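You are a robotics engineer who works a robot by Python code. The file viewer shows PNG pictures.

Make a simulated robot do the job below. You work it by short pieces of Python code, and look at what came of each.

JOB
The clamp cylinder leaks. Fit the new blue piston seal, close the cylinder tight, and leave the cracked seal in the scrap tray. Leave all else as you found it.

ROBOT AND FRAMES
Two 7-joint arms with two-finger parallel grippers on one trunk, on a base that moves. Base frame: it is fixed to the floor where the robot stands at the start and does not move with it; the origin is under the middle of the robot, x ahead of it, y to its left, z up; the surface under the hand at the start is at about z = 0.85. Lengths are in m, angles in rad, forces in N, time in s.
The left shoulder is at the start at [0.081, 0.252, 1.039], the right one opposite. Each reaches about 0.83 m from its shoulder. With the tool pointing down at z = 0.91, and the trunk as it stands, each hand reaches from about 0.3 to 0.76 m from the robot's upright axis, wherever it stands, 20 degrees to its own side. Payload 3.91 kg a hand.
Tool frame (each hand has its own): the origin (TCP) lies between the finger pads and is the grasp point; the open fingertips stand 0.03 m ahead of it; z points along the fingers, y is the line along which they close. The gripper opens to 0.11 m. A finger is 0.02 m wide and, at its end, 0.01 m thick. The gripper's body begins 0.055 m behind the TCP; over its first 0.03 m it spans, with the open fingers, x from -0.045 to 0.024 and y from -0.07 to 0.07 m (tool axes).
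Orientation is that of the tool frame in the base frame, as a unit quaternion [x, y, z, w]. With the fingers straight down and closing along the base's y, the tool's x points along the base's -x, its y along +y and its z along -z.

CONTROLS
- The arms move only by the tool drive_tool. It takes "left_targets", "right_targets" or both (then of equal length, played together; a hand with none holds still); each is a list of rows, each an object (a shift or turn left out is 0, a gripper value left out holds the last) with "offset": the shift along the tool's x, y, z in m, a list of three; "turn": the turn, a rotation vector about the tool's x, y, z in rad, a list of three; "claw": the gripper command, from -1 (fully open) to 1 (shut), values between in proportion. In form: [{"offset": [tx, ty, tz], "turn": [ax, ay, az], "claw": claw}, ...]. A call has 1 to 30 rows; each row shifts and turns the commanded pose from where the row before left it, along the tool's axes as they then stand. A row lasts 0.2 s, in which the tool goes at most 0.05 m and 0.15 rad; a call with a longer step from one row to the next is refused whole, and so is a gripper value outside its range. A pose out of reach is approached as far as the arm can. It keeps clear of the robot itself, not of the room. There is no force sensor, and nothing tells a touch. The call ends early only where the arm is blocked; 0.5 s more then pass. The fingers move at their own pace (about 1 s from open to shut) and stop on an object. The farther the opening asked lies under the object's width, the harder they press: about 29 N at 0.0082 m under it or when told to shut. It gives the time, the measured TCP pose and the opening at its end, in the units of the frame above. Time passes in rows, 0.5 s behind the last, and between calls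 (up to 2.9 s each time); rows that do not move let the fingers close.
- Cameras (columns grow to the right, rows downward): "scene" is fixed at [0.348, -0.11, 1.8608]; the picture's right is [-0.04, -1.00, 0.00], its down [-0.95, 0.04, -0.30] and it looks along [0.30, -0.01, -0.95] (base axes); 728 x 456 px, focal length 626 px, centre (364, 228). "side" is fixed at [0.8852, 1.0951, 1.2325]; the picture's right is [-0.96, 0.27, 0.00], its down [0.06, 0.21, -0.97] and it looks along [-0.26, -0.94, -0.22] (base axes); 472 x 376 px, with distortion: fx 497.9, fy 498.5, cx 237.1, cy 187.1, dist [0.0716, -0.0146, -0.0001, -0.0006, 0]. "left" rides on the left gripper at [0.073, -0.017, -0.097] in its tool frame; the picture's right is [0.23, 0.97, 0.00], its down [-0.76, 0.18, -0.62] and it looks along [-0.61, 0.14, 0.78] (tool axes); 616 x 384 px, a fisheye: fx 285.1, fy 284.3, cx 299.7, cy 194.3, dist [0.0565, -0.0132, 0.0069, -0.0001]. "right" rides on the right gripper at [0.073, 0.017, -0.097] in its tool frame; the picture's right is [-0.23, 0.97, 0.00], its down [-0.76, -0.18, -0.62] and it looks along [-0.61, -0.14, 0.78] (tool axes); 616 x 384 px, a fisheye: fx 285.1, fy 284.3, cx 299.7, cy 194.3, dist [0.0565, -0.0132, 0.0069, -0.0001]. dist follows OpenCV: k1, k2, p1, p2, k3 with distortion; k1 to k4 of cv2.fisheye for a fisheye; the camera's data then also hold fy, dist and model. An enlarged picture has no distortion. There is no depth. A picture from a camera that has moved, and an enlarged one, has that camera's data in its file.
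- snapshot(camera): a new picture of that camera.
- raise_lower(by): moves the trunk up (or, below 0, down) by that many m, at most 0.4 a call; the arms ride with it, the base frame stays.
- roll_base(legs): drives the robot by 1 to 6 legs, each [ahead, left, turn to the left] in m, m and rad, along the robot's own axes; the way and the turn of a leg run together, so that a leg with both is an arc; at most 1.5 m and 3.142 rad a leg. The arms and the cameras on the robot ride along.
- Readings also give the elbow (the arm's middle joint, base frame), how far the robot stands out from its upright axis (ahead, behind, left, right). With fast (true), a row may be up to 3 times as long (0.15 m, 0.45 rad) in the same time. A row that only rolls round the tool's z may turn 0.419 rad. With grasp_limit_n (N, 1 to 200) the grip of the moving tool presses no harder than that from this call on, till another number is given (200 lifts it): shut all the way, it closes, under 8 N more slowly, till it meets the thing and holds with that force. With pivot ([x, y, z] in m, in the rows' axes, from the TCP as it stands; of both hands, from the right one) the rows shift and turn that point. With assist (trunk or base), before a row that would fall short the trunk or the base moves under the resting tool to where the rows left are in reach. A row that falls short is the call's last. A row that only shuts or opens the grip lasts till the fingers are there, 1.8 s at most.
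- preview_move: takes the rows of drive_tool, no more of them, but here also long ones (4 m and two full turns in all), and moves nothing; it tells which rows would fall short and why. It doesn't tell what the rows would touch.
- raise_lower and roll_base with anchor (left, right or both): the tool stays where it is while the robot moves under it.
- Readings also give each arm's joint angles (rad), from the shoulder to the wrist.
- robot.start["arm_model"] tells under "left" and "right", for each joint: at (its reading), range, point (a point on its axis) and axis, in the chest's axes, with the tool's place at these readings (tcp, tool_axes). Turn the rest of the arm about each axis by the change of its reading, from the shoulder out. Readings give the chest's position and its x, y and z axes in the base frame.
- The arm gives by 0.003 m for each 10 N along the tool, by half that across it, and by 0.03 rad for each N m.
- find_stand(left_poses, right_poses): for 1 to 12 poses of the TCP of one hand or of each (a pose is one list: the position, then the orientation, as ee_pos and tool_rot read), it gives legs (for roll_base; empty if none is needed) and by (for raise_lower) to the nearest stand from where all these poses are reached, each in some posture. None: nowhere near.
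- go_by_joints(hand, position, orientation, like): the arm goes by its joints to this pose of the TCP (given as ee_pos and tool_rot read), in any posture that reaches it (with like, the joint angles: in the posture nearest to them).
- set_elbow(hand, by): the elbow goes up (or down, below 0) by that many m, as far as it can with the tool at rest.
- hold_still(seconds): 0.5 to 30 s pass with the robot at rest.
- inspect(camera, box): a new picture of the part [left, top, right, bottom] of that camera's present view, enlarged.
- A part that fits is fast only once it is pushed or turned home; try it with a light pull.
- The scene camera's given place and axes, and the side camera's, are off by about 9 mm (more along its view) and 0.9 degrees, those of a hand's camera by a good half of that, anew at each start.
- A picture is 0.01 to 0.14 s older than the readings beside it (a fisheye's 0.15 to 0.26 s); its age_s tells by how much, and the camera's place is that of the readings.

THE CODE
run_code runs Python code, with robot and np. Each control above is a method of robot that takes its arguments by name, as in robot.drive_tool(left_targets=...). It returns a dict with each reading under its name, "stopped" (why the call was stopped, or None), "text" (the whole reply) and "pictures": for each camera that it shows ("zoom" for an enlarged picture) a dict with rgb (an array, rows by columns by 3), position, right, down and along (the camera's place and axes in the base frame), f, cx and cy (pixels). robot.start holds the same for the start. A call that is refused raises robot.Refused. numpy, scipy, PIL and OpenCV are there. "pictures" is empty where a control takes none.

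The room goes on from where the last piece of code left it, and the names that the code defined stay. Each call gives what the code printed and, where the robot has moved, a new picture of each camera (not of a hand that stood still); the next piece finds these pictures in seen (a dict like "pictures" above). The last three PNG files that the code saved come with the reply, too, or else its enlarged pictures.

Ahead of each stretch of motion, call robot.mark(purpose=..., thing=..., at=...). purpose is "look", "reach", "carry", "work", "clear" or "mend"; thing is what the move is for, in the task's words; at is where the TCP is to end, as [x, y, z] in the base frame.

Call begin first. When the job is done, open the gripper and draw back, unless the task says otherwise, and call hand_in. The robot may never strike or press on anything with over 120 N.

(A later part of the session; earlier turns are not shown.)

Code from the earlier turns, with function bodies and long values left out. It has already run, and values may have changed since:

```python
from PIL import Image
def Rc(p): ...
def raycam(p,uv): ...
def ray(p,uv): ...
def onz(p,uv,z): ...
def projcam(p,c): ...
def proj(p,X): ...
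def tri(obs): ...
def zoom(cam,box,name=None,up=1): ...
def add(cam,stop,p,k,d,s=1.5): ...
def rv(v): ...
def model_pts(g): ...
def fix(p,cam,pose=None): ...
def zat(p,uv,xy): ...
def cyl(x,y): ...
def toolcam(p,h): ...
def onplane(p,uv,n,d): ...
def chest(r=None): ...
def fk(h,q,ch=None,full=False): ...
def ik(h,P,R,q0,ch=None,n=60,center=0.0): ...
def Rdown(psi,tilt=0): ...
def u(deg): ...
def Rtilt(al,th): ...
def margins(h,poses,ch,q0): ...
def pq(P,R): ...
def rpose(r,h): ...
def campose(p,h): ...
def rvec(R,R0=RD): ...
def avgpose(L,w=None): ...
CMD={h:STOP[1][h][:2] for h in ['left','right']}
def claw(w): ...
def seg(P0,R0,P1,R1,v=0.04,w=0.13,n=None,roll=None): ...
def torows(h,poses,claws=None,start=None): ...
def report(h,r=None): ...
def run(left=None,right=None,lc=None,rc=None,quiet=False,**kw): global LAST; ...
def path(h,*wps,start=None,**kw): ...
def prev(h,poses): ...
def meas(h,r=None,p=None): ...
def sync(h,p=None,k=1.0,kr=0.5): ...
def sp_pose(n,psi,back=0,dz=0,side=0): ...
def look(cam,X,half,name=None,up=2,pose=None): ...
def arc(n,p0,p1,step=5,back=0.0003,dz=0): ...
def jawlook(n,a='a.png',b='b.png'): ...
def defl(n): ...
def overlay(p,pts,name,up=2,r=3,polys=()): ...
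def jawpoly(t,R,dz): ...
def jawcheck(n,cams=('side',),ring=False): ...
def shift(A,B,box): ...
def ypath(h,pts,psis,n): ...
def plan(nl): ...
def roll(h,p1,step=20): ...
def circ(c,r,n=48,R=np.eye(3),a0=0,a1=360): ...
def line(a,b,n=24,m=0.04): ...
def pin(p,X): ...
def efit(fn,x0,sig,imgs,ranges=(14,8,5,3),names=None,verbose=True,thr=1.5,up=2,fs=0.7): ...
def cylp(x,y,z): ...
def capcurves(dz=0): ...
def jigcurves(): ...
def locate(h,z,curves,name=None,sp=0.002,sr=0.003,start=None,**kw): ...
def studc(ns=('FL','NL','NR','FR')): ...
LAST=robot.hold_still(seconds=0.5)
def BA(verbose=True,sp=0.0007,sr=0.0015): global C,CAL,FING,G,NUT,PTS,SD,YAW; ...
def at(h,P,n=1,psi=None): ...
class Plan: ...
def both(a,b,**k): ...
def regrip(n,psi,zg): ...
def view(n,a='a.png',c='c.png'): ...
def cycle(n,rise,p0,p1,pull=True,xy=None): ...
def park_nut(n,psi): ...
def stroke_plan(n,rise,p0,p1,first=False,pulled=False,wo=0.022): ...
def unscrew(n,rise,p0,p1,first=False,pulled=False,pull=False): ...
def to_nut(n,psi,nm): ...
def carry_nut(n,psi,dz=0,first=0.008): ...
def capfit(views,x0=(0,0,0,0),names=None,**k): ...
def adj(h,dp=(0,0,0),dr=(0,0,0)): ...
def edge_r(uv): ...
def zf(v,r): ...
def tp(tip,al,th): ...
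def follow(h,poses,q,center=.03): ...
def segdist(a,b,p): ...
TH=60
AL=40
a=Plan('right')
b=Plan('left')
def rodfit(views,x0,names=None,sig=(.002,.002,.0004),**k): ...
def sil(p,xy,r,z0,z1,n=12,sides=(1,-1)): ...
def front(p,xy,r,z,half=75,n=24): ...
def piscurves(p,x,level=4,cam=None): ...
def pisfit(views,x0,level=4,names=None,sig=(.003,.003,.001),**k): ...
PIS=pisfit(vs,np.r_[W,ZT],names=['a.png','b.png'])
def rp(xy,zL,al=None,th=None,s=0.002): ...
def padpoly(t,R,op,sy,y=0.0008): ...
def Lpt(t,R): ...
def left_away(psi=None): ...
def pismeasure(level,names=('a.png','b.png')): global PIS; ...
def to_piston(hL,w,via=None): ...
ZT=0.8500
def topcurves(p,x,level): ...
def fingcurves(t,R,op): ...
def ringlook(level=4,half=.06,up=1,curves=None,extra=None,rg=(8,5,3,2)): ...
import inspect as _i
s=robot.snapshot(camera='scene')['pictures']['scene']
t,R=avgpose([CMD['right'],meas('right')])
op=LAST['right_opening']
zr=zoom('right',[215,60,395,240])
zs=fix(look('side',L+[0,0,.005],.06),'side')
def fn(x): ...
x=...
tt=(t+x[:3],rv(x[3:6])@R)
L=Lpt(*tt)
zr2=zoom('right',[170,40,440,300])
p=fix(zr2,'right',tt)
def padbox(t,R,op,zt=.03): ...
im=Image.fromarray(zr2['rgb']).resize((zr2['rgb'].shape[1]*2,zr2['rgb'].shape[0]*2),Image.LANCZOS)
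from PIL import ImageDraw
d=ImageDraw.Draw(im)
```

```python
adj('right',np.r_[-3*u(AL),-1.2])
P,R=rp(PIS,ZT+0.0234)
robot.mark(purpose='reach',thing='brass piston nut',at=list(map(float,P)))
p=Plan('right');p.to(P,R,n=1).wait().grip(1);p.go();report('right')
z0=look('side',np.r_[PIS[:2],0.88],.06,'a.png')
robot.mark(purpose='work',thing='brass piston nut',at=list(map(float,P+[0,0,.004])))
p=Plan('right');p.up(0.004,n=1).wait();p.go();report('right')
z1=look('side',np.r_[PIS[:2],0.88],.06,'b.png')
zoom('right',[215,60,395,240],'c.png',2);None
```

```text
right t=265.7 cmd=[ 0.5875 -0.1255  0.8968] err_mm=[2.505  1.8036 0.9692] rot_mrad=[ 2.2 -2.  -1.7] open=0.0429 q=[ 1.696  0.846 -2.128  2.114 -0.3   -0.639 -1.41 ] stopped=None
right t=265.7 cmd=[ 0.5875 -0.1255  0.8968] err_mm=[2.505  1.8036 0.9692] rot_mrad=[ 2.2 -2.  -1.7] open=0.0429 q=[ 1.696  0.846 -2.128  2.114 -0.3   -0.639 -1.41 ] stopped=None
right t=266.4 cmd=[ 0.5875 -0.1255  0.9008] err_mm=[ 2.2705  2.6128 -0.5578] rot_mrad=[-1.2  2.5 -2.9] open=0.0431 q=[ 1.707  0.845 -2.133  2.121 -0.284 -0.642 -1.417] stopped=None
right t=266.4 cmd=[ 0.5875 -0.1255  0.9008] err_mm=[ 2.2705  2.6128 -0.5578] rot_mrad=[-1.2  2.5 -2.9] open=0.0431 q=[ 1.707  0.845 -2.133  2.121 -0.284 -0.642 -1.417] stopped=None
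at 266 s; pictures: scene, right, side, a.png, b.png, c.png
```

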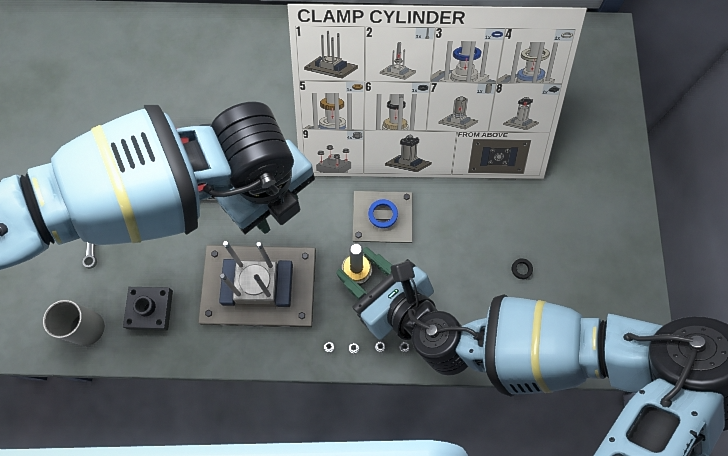

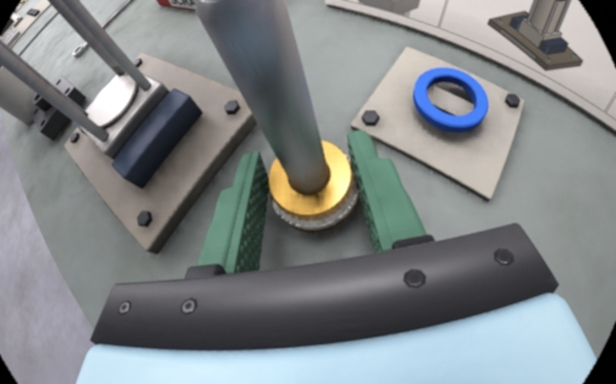

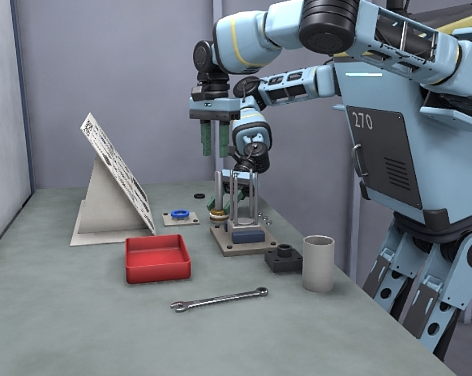

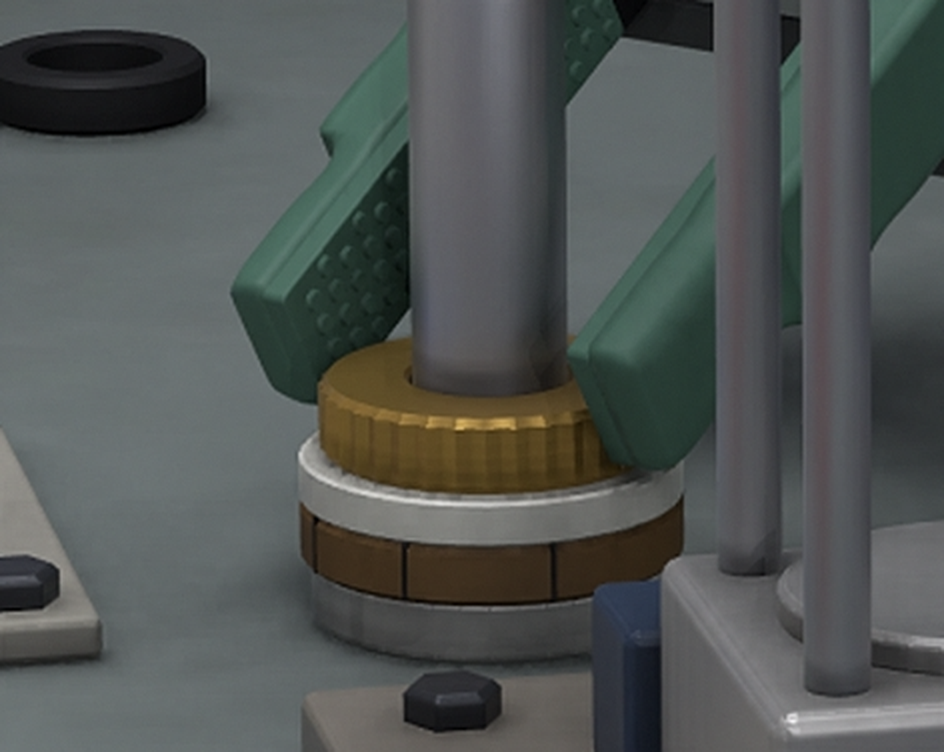

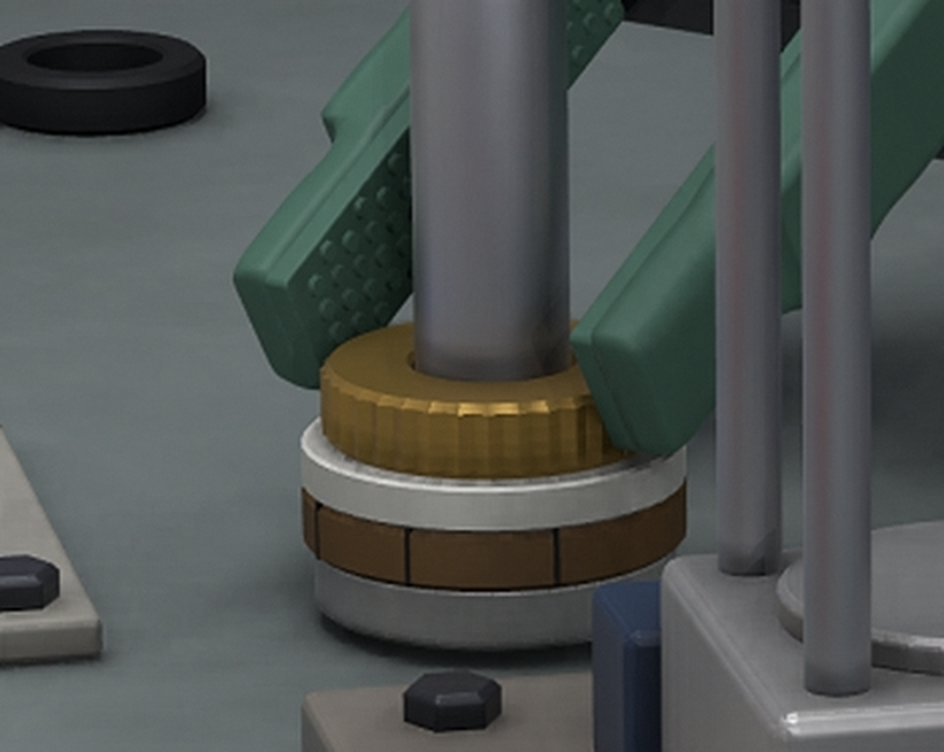

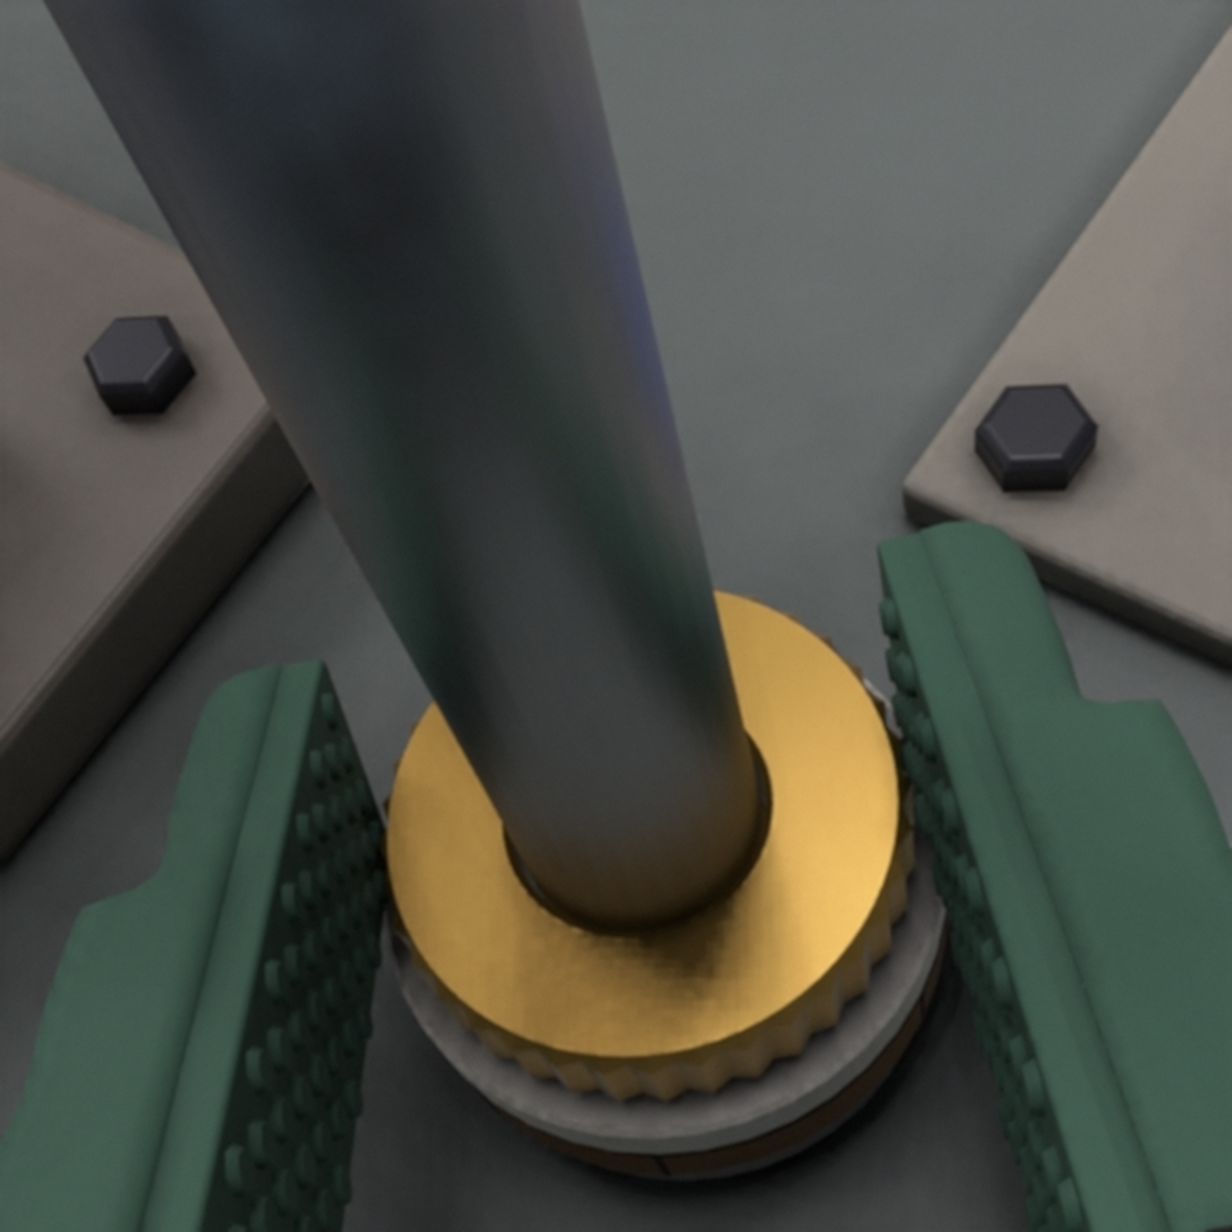

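```python
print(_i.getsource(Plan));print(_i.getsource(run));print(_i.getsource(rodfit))
a=Plan('left');a.yaw_to([PIS[0]+.004,PIS[1]+.012,1.05],245).yaw_to([PIS[0],PIS[1],1.022],250).wait()
prev('left',a.P)
# preview the whole stroke
b=Plan('left');b.yaw_to([PIS[0],PIS[1],1.03],250).z(0.9995).roll(-65)
prev('left',b.P)
```

```text
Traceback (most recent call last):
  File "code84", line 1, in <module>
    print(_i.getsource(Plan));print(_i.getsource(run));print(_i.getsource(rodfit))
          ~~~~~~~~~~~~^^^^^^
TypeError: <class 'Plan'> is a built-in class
at 266 s; pictures: none, as the robot has not moved
```

```python
a=Plan('left');a.yaw_to([PIS[0]+.004,PIS[1]+.012,1.05],245).yaw_to([PIS[0],PIS[1],1.022],250).wait()
prev('left',a.P)
b=Plan('left');b.yaw_to([PIS[0],PIS[1],1.03],250).z(0.9995).roll(-65)
prev('left',b.P)
```

```text
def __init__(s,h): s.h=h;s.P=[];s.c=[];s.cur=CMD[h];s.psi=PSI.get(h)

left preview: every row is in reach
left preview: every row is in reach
at 266 s; pictures: scene, side
```

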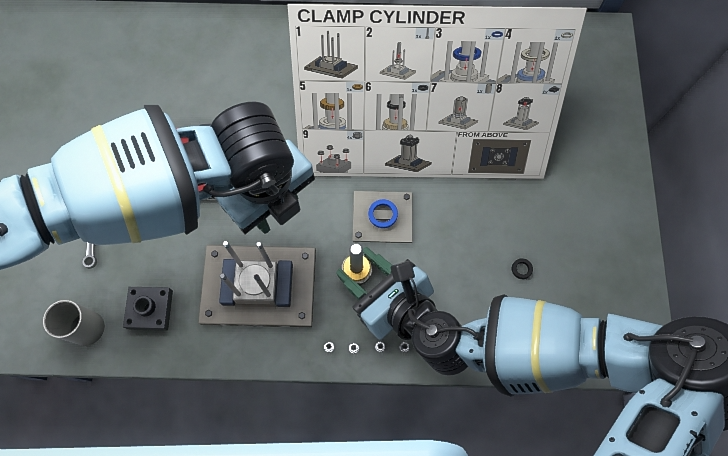

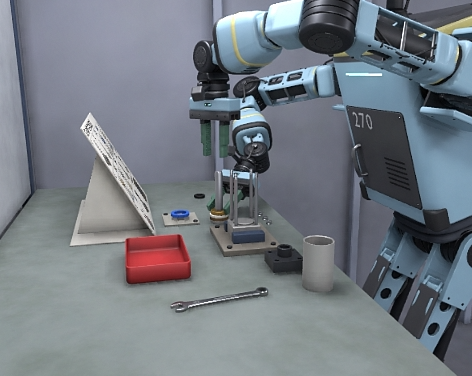

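```python
robot.mark(purpose='reach',thing='piston rod',at=[float(PIS[0]),float(PIS[1]),1.0])
a=Plan('left');a.yaw_to([PIS[0]+.004,PIS[1]+.012,1.05],245).yaw_to([PIS[0],PIS[1],1.012],250).wait()
b=Plan('right');b.up(-0.003,n=1)
both(a,b)
pismeasure(3,names=('a.png',None))
zl=zoom('left',[215,60,395,240])
p=fix(zl,'left');x=rodfit([p],PIS+[0,0,.134],names=['b.png'],ranges=(30,14,6,3))
tl,Rl=campose(zl,'left')
print('rod top by left cam',x,'in tool mm',Rl.T@(x-tl)*1e3,'world offset rod-axis',(x-(tl+Rl[:,2]*((x-tl)@Rl[:,2])))*1e3)
look('side',np.r_[PIS[:2],0.99],.12,'c.png');None
```

```text
left t=268.1 cmd=[ 0.6021 -0.1132  1.012 ] err_mm=[ 2.2508  1.6497 -2.5356] rot_mrad=[ 5.6 -5.2 -3.3] open=0.0364 q=[ 2.152 -0.202 -2.011  1.182 -1.117  1.248  2.466] stopped=None
right t=268.1 cmd=[ 0.5875 -0.1255  0.8978] err_mm=[3.0089 1.6899 0.3553] rot_mrad=[ 0.1 -0.1 -0.9] open=0.0434 q=[ 1.7    0.845 -2.129  2.112 -0.293 -0.639 -1.414] stopped=None
efit inliers 98 of 130 / 208
piston [ 0.603  -0.1135  0.8499] moved mm [ 0.886  -0.3081 -0.0499]
efit inliers 30 of 43 / 48
rod top by left cam [ 0.6024 -0.1144  0.9839] in tool mm [-1.9103  0.7155 26.4062] world offset rod-axis [ 0.0117 -2.0398 -0.0133]
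at 268 s; pictures: scene, left, side, a.png, b.png, c.png
```

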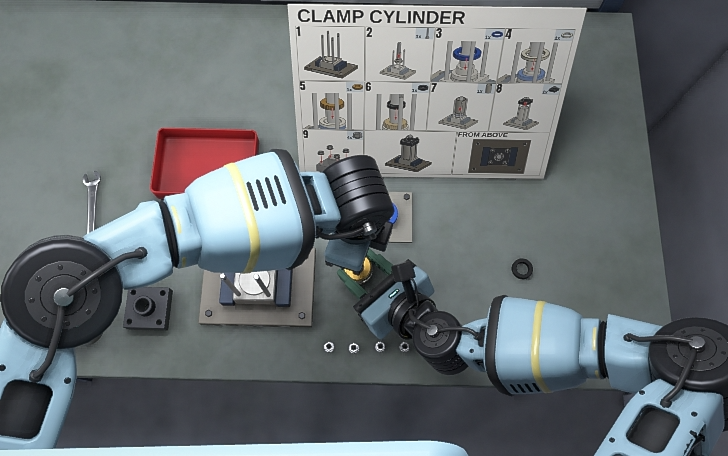

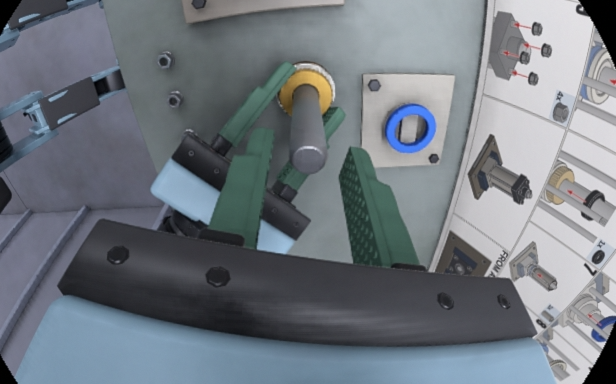

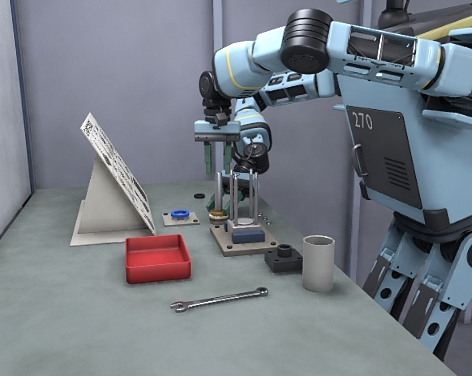

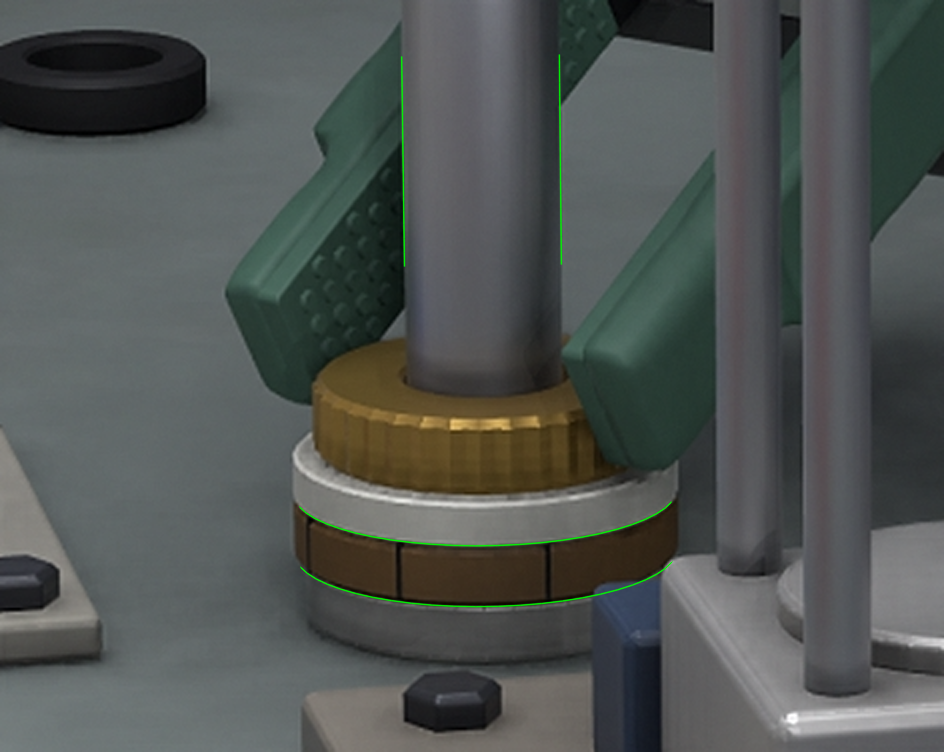

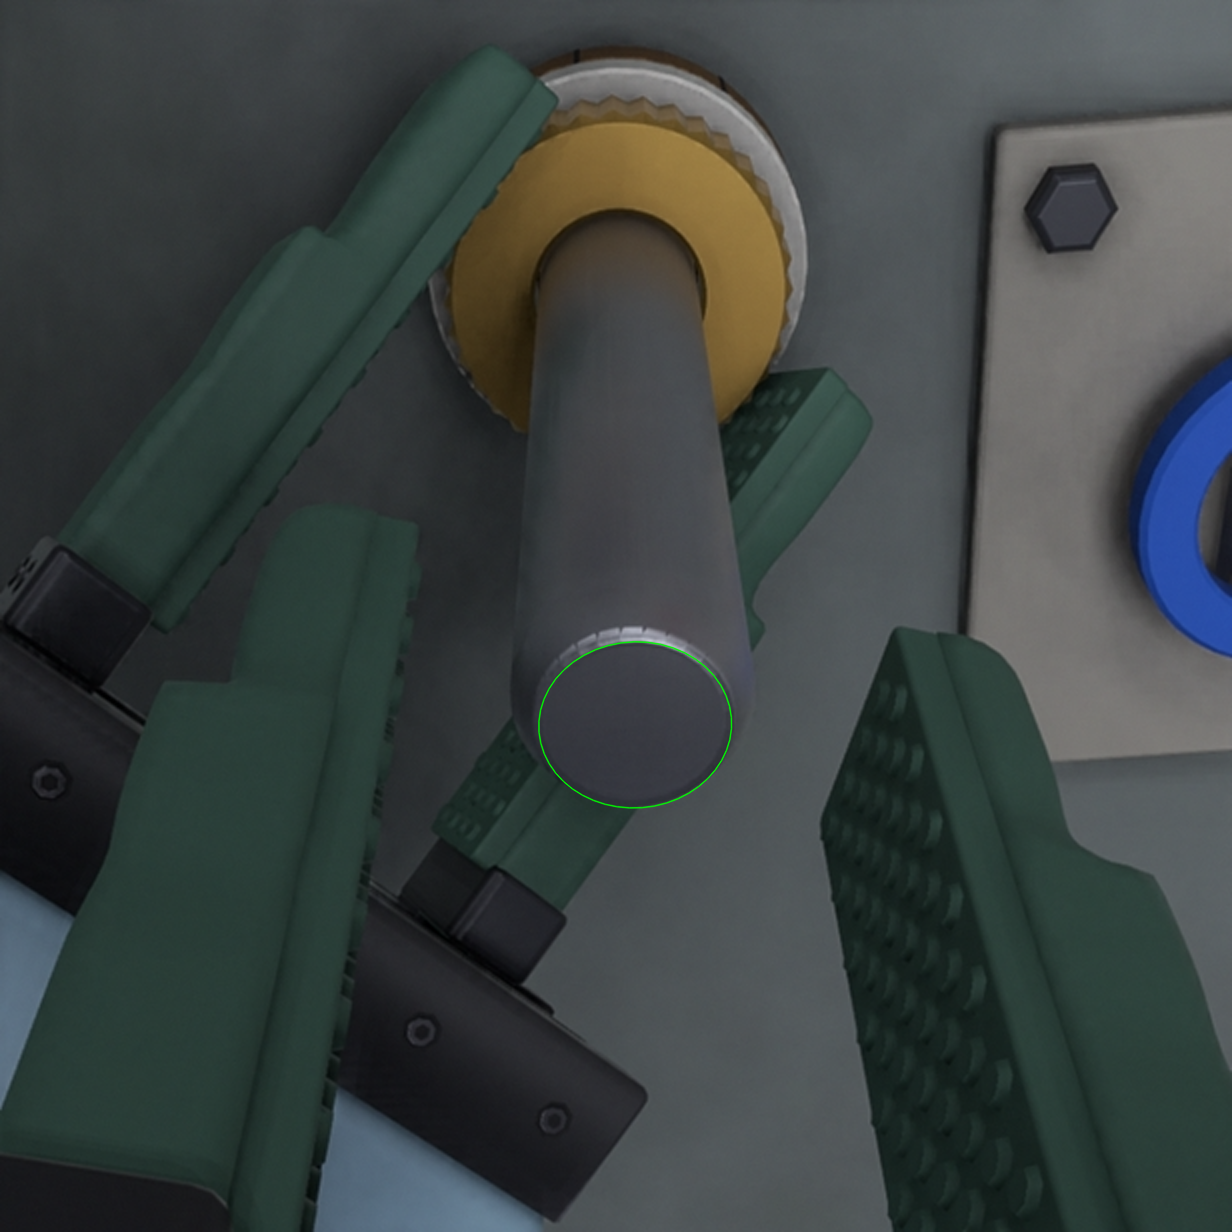

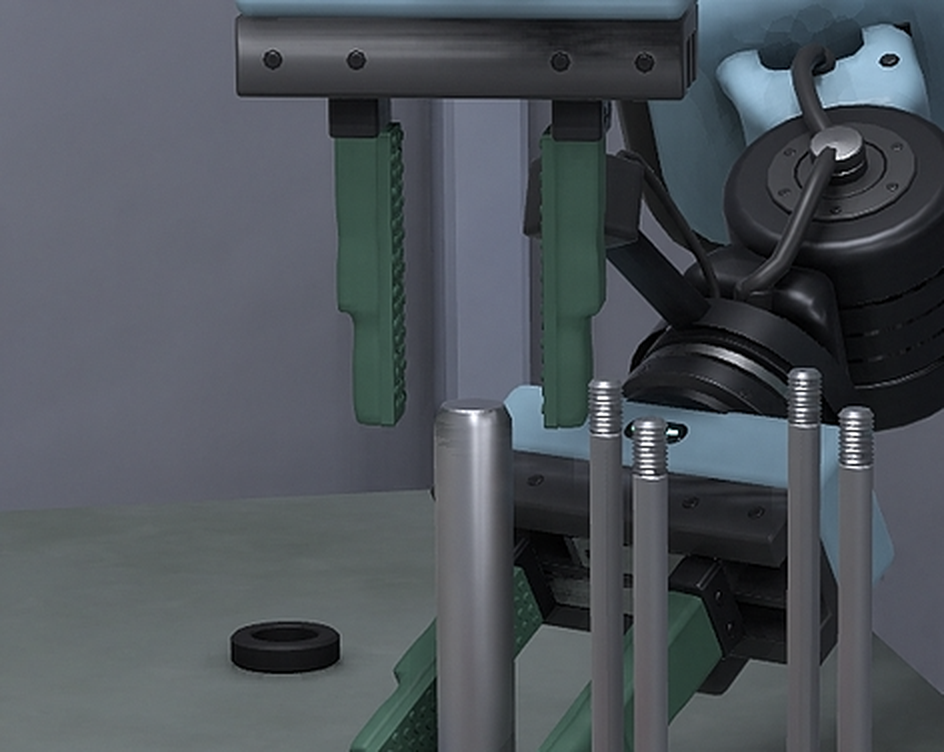

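```python
adj('left',(0,1.5,-1.6))
p=Plan('left');p.to([PIS[0]-.0006,-0.1132,1.002],n=1).grip(1);p.go()
robot.mark(purpose='work',thing='brass piston nut',at=[float(PIS[0]),float(PIS[1]),1.002])
z0=look('side',np.r_[PIS[:2],0.88],.06,'a.png')
p=Plan('left');p.roll(205,step=11.3).roll(160,step=22.5).wait();p.go();report('right')
z1=look('side',np.r_[PIS[:2],0.88],.06,'b.png')
zoom('right',[215,60,395,240],'c.png',2);None
```

```text
left t=268.8 cmd=[ 0.6024 -0.1132  1.002 ] err_mm=[ 1.6029  0.3765 -0.1238] rot_mrad=[-2.3 -1.  -3.2] open=0.0194 q=[ 2.133 -0.208 -2.03   1.171 -1.11   1.225  2.456] stopped=None
left t=270.8 cmd=[ 0.6024 -0.1132  1.002 ] err_mm=[ 1.4173 -0.6494 -0.1024] rot_mrad=[ 3.8 -2.5  0.3] open=0.0197 q=[ 2.04  -0.173 -1.887  1.176 -1.285  1.326  0.939] stopped=None
right t=270.8 cmd=[ 0.5875 -0.1255  0.8978] err_mm=[2.8779 1.7885 0.7292] rot_mrad=[-0.7 -2.  -1.7] open=0.0432 q=[ 1.689  0.843 -2.128  2.107 -0.3   -0.637 -1.41 ] stopped=None
at 271 s; pictures: scene, left, side, a.png, b.png, c.png
```

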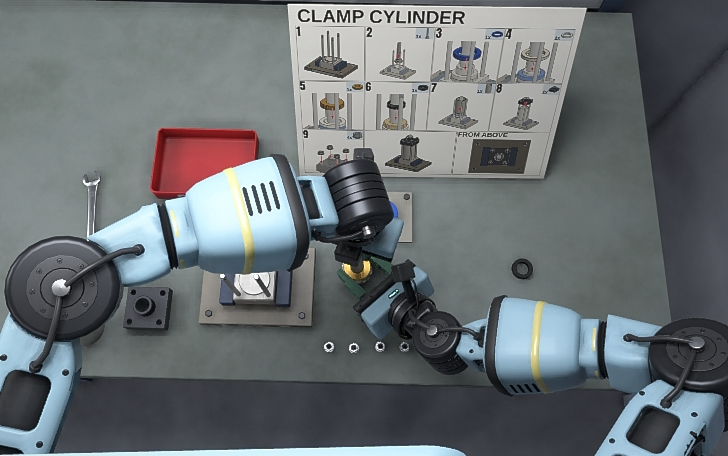

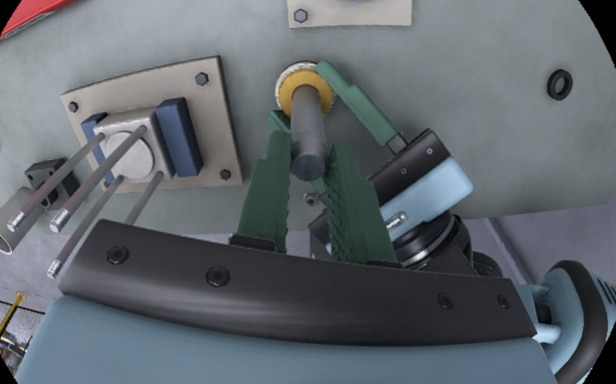

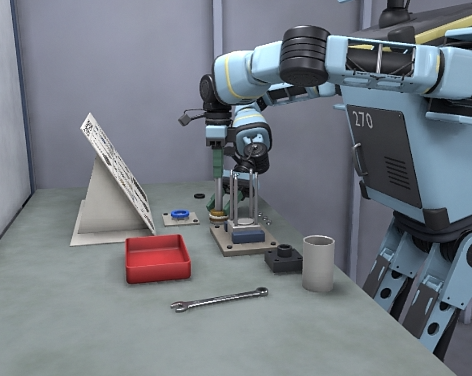

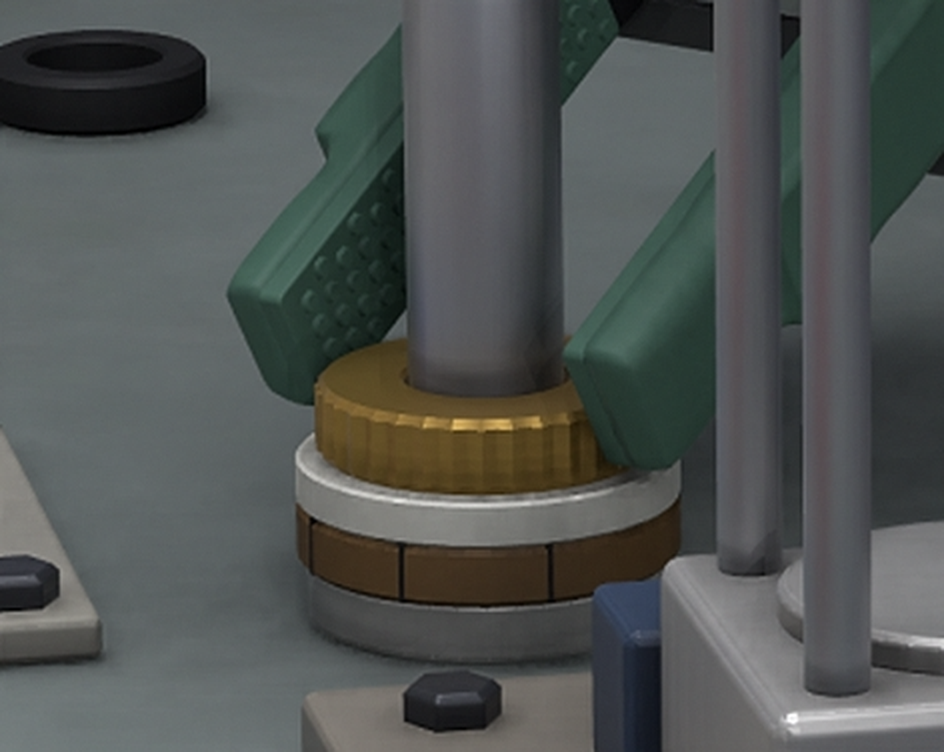

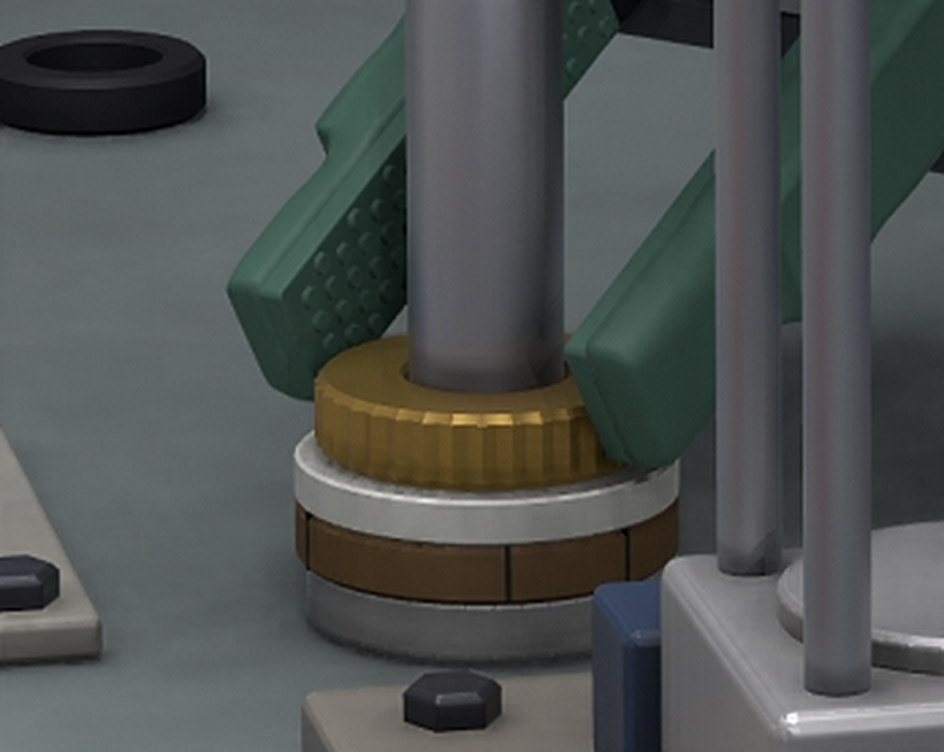

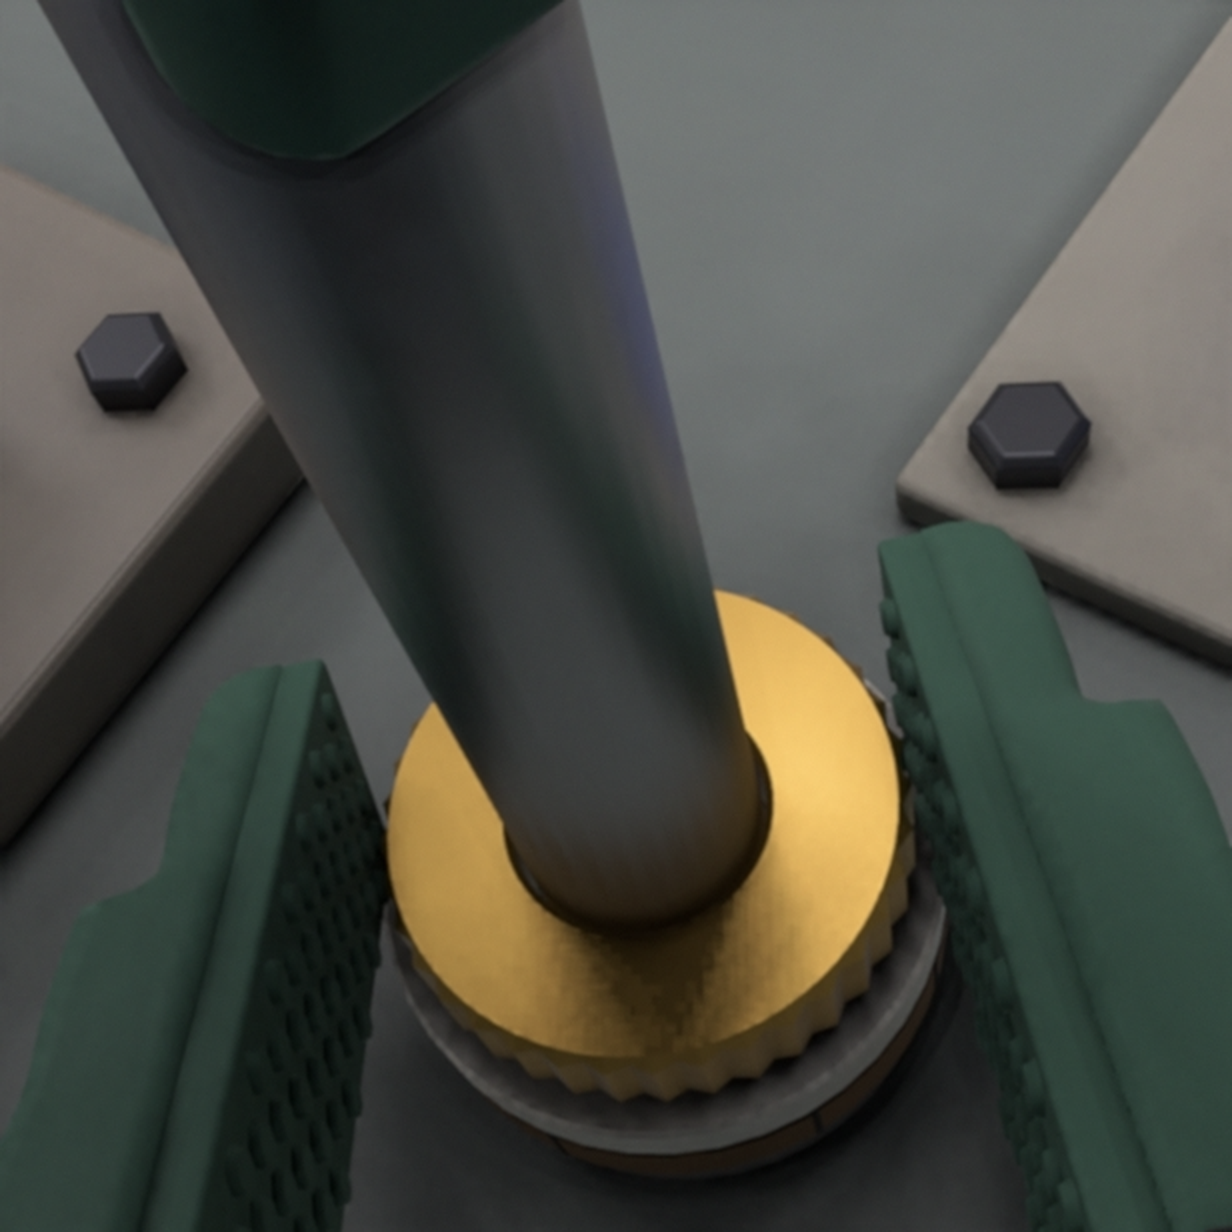

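```python
def nutgap(name=None):
    z=fix(look('side',np.r_[PIS[:2],0.88],.06),'side')
    def fn(x):
        xy=PIS[:2]+x[0]*np.array([1,0])
        return [(z,sil(z,xy,.010,ZT+.05,ZT+.07,16)+[front(z,xy,.02455,ZT+x[1]+.0083,50),front(z,xy,.0209,ZT+x[2]+.0322,50)])]
    x=efit(fn,[0,0,NG[0]],[.002,.002,.003],[z],names=[name],ranges=(6,4,2),verbose=False)
    NG[0]=x[2];print('dx %.2f piston dz %.2f nut dz %.2f gap %.2f'%(x[0]*1e3,x[1]*1e3,x[2]*1e3,(x[2]-x[1])*1e3));return x
NG=[0.0005]
nutgap()
a=Plan('left');a.roll(-65,step=23).wait()
b=Plan('right');b.up(0.0014,n=len(a.P)-1)
both(a,b)
NG[0]+=.0012;nutgap('a.png')
BRASS=315
```

```text
dx -0.40 piston dz 0.07 nut dz 0.08 gap 0.01
left t=273.3 cmd=[ 0.6024 -0.1132  1.002 ] err_mm=[ 1.7408 -0.0841  0.3725] rot_mrad=[-1.4  4.7  3.7] open=0.0197 q=[ 1.937 -0.141 -1.717  1.176 -1.45   1.45  -2.969] stopped=None
right t=273.3 cmd=[ 0.5875 -0.1255  0.8992] err_mm=[2.7728 1.8444 1.1022] rot_mrad=[ 4.3  4.3 -2.3] open=0.0428 q=[ 1.705  0.85  -2.129  2.121 -0.288 -0.639 -1.414] stopped=None
dx -0.87 piston dz 0.33 nut dz 1.29 gap 0.95
at 273 s; pictures: scene, left, side, a.png
```

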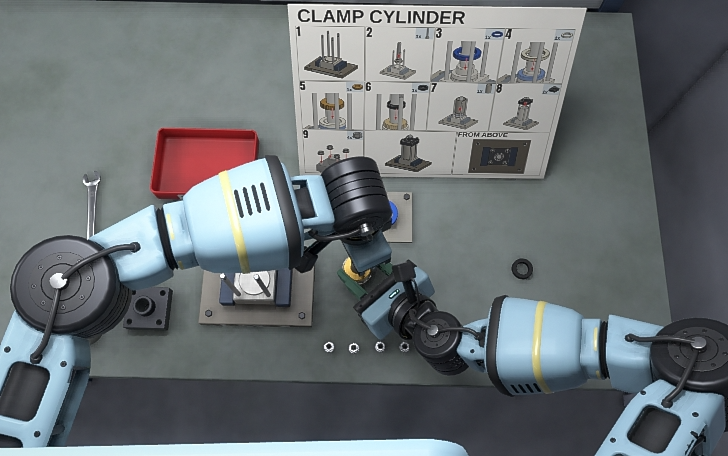

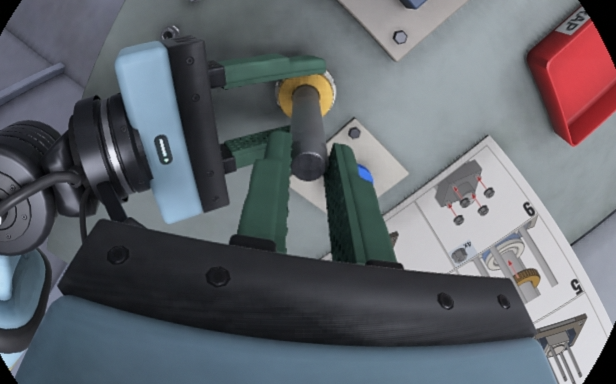

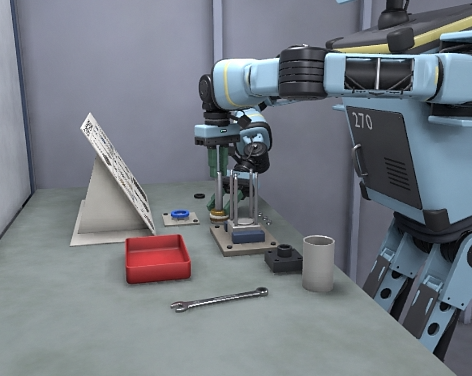

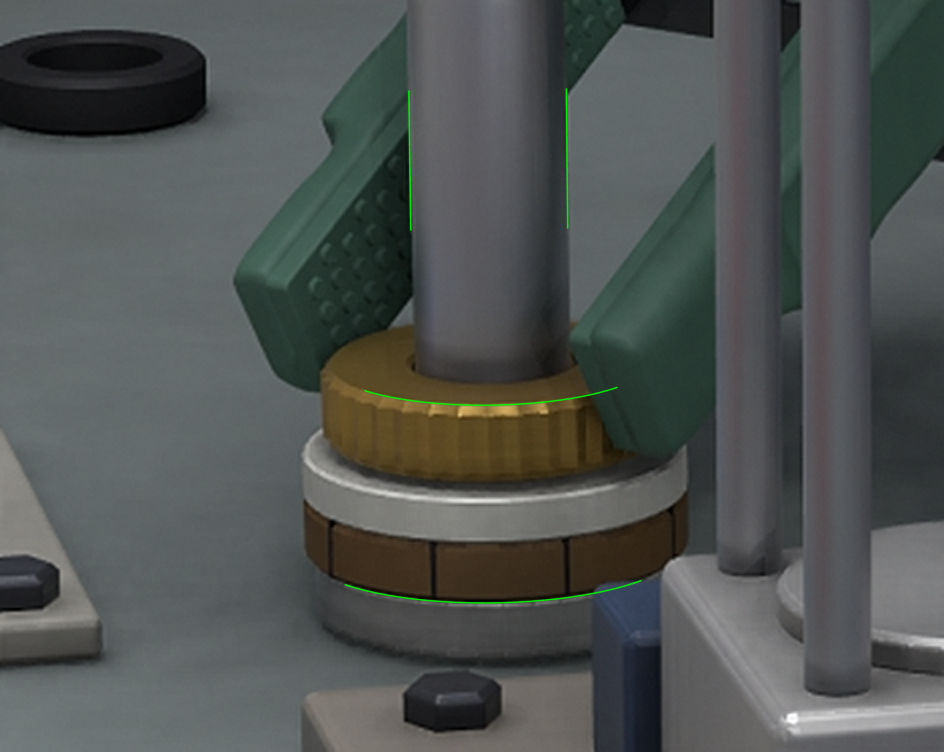

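```python
def brass_stroke(p0,p1,rise):
    p=Plan('left');p.grip(claw(0.029)).roll(p0,step=23.5).grip(1);p.go(quiet=True)
    a=Plan('left');a.roll(p1,step=23.5).wait()
    b=Plan('right');b.up(rise,n=len(a.P)-1)
    both(a,b,quiet=True)
gap=0.00095
for k in range(2):
    brass_stroke(250,-65,0.0016 if k==0 else 0.0013);BRASS+=315
    NG[0]+=.0013;x=nutgap('a.png' if k==0 else 'b.png');g=x[2]-x[1];print(BRASS,'inc mm',(g-gap)*1e3);report('right');report('left')
    d=g-gap;gap=g
    if abs(d-0.00131)>0.00035: break
```

```text
dx -0.81 piston dz 0.12 nut dz 2.39 gap 2.27
630 inc mm 1.3212183038831022
right t=281.1 cmd=[ 0.5875 -0.1255  0.9008] err_mm=[ 2.2278  2.2741 -0.2608] rot_mrad=[-0.4  2.7 -4.7] open=0.0428 q=[ 1.698  0.846 -2.131  2.115 -0.288 -0.639 -1.414] stopped=None
left t=281.1 cmd=[ 0.6024 -0.1132  1.002 ] err_mm=[-0.1987 -0.6897  2.0773] rot_mrad=[1.7 0.8 1.2] open=0.0197 q=[ 1.915 -0.145 -1.698  1.169 -1.478  1.47  -2.969] stopped=None
dx -0.32 piston dz 0.58 nut dz 4.15 gap 3.57
945 inc mm 1.2961393801781544
right t=288.5 cmd=[ 0.5875 -0.1255  0.9021] err_mm=[ 2.9516  2.0803 -0.8751] rot_mrad=[ 1.6 -1.  -2.4] open=0.0428 q=[ 1.71   0.85  -2.131  2.124 -0.283 -0.641 -1.419] stopped=None
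left t=288.5 cmd=[ 0.6024 -0.1132  1.002 ] err_mm=[1.0066 0.4362 0.3438] rot_mrad=[-0.5  1.7  1.5] open=0.0197 q=[ 1.929 -0.141 -1.712  1.176 -1.463  1.454 -2.967] stopped=None
at 289 s; pictures: scene, side, a.png, b.png
```

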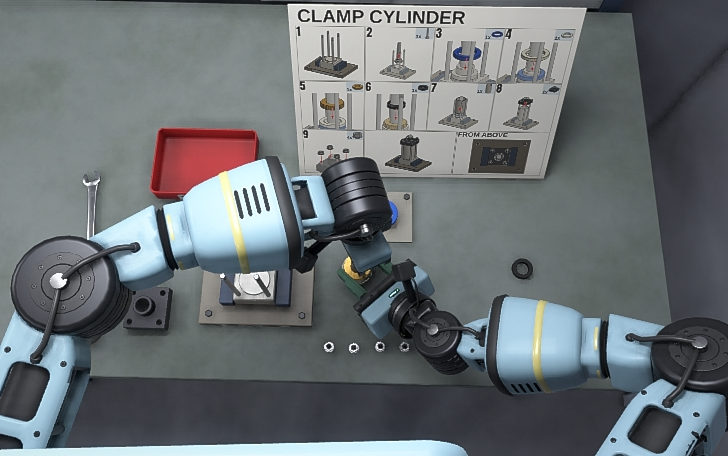

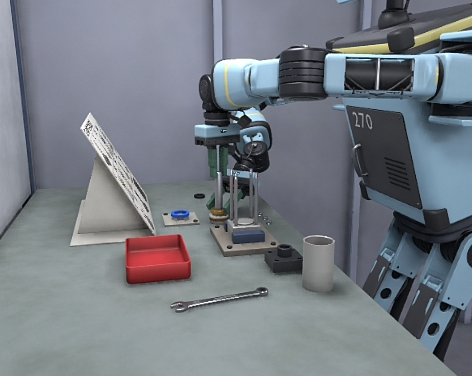

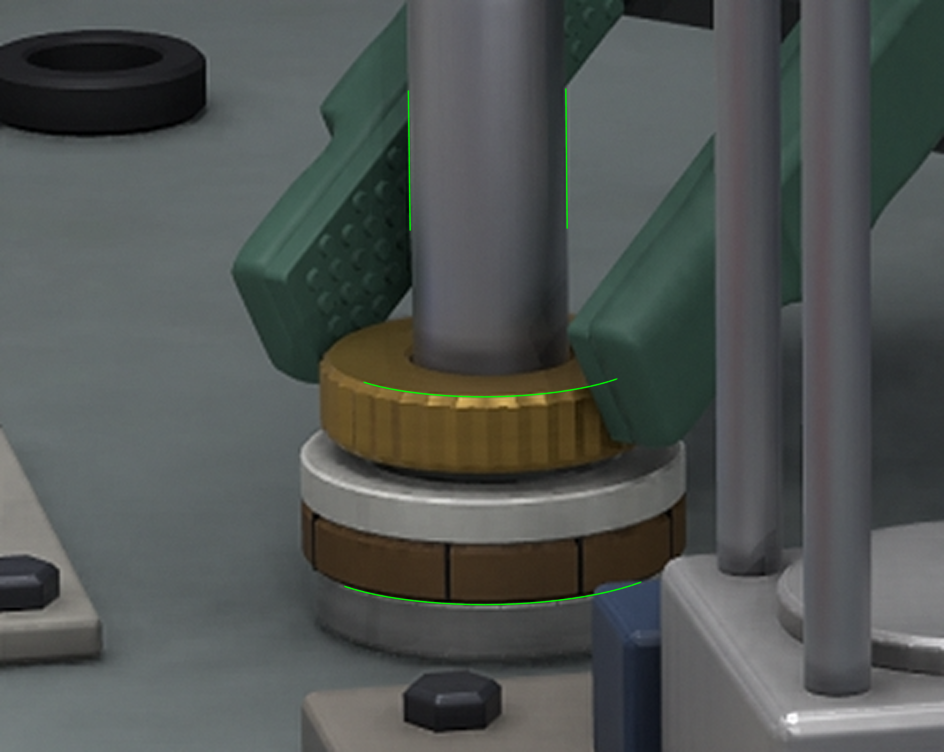

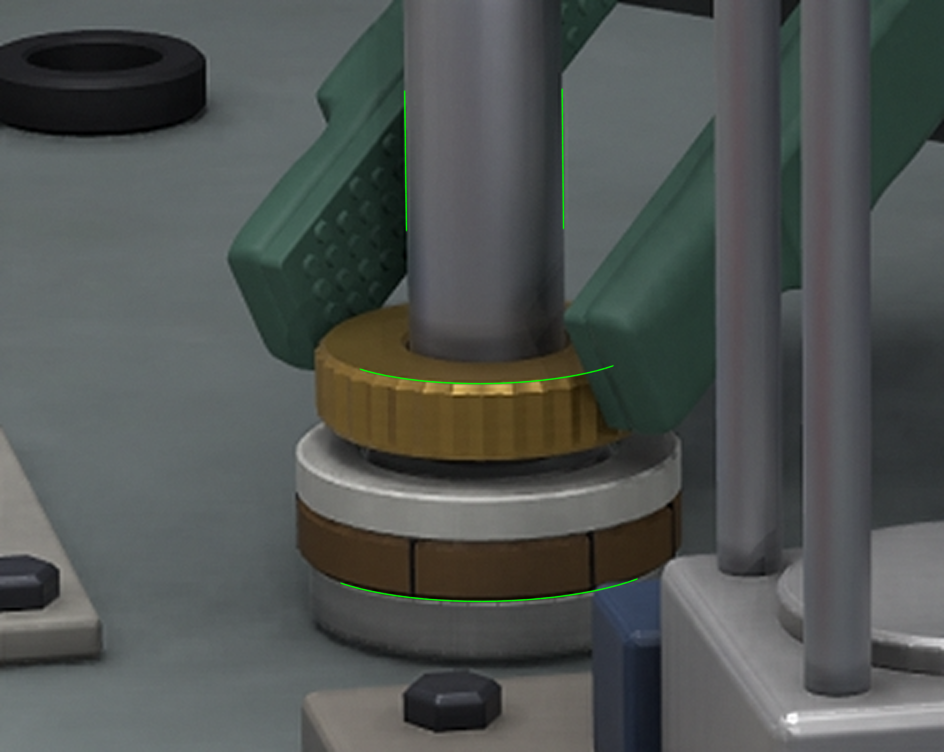

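```python
for k in range(2):
    brass_stroke(250,-65,0.0013);BRASS+=315
    NG[0]+=.0013;x=nutgap('a.png' if k==0 else 'b.png');g=x[2]-x[1];print(BRASS,'inc mm',(g-gap)*1e3);report('right');report('left')
    d=g-gap;gap=g
    if abs(d-0.00131)>0.00015: break
    break
```

```text
dx -0.71 piston dz 0.08 nut dz 5.00 gap 4.92
1260 inc mm 1.3520442990684465
right t=296.1 cmd=[ 0.5875 -0.1255  0.9034] err_mm=[3.9587 2.4705 1.3879] rot_mrad=[-1.1  1.8 -3.2] open=0.0432 q=[ 1.709  0.845 -2.131  2.121 -0.278 -0.642 -1.419] stopped=None
left t=296.1 cmd=[ 0.6024 -0.1132  1.002 ] err_mm=[ 0.4689 -1.879   0.4664] rot_mrad=[ 4.7 -1.7  0.9] open=0.0197 q=[ 1.911 -0.147 -1.696  1.168 -1.487  1.471 -2.969] stopped=None
at 296 s; pictures: scene, side, a.png
```

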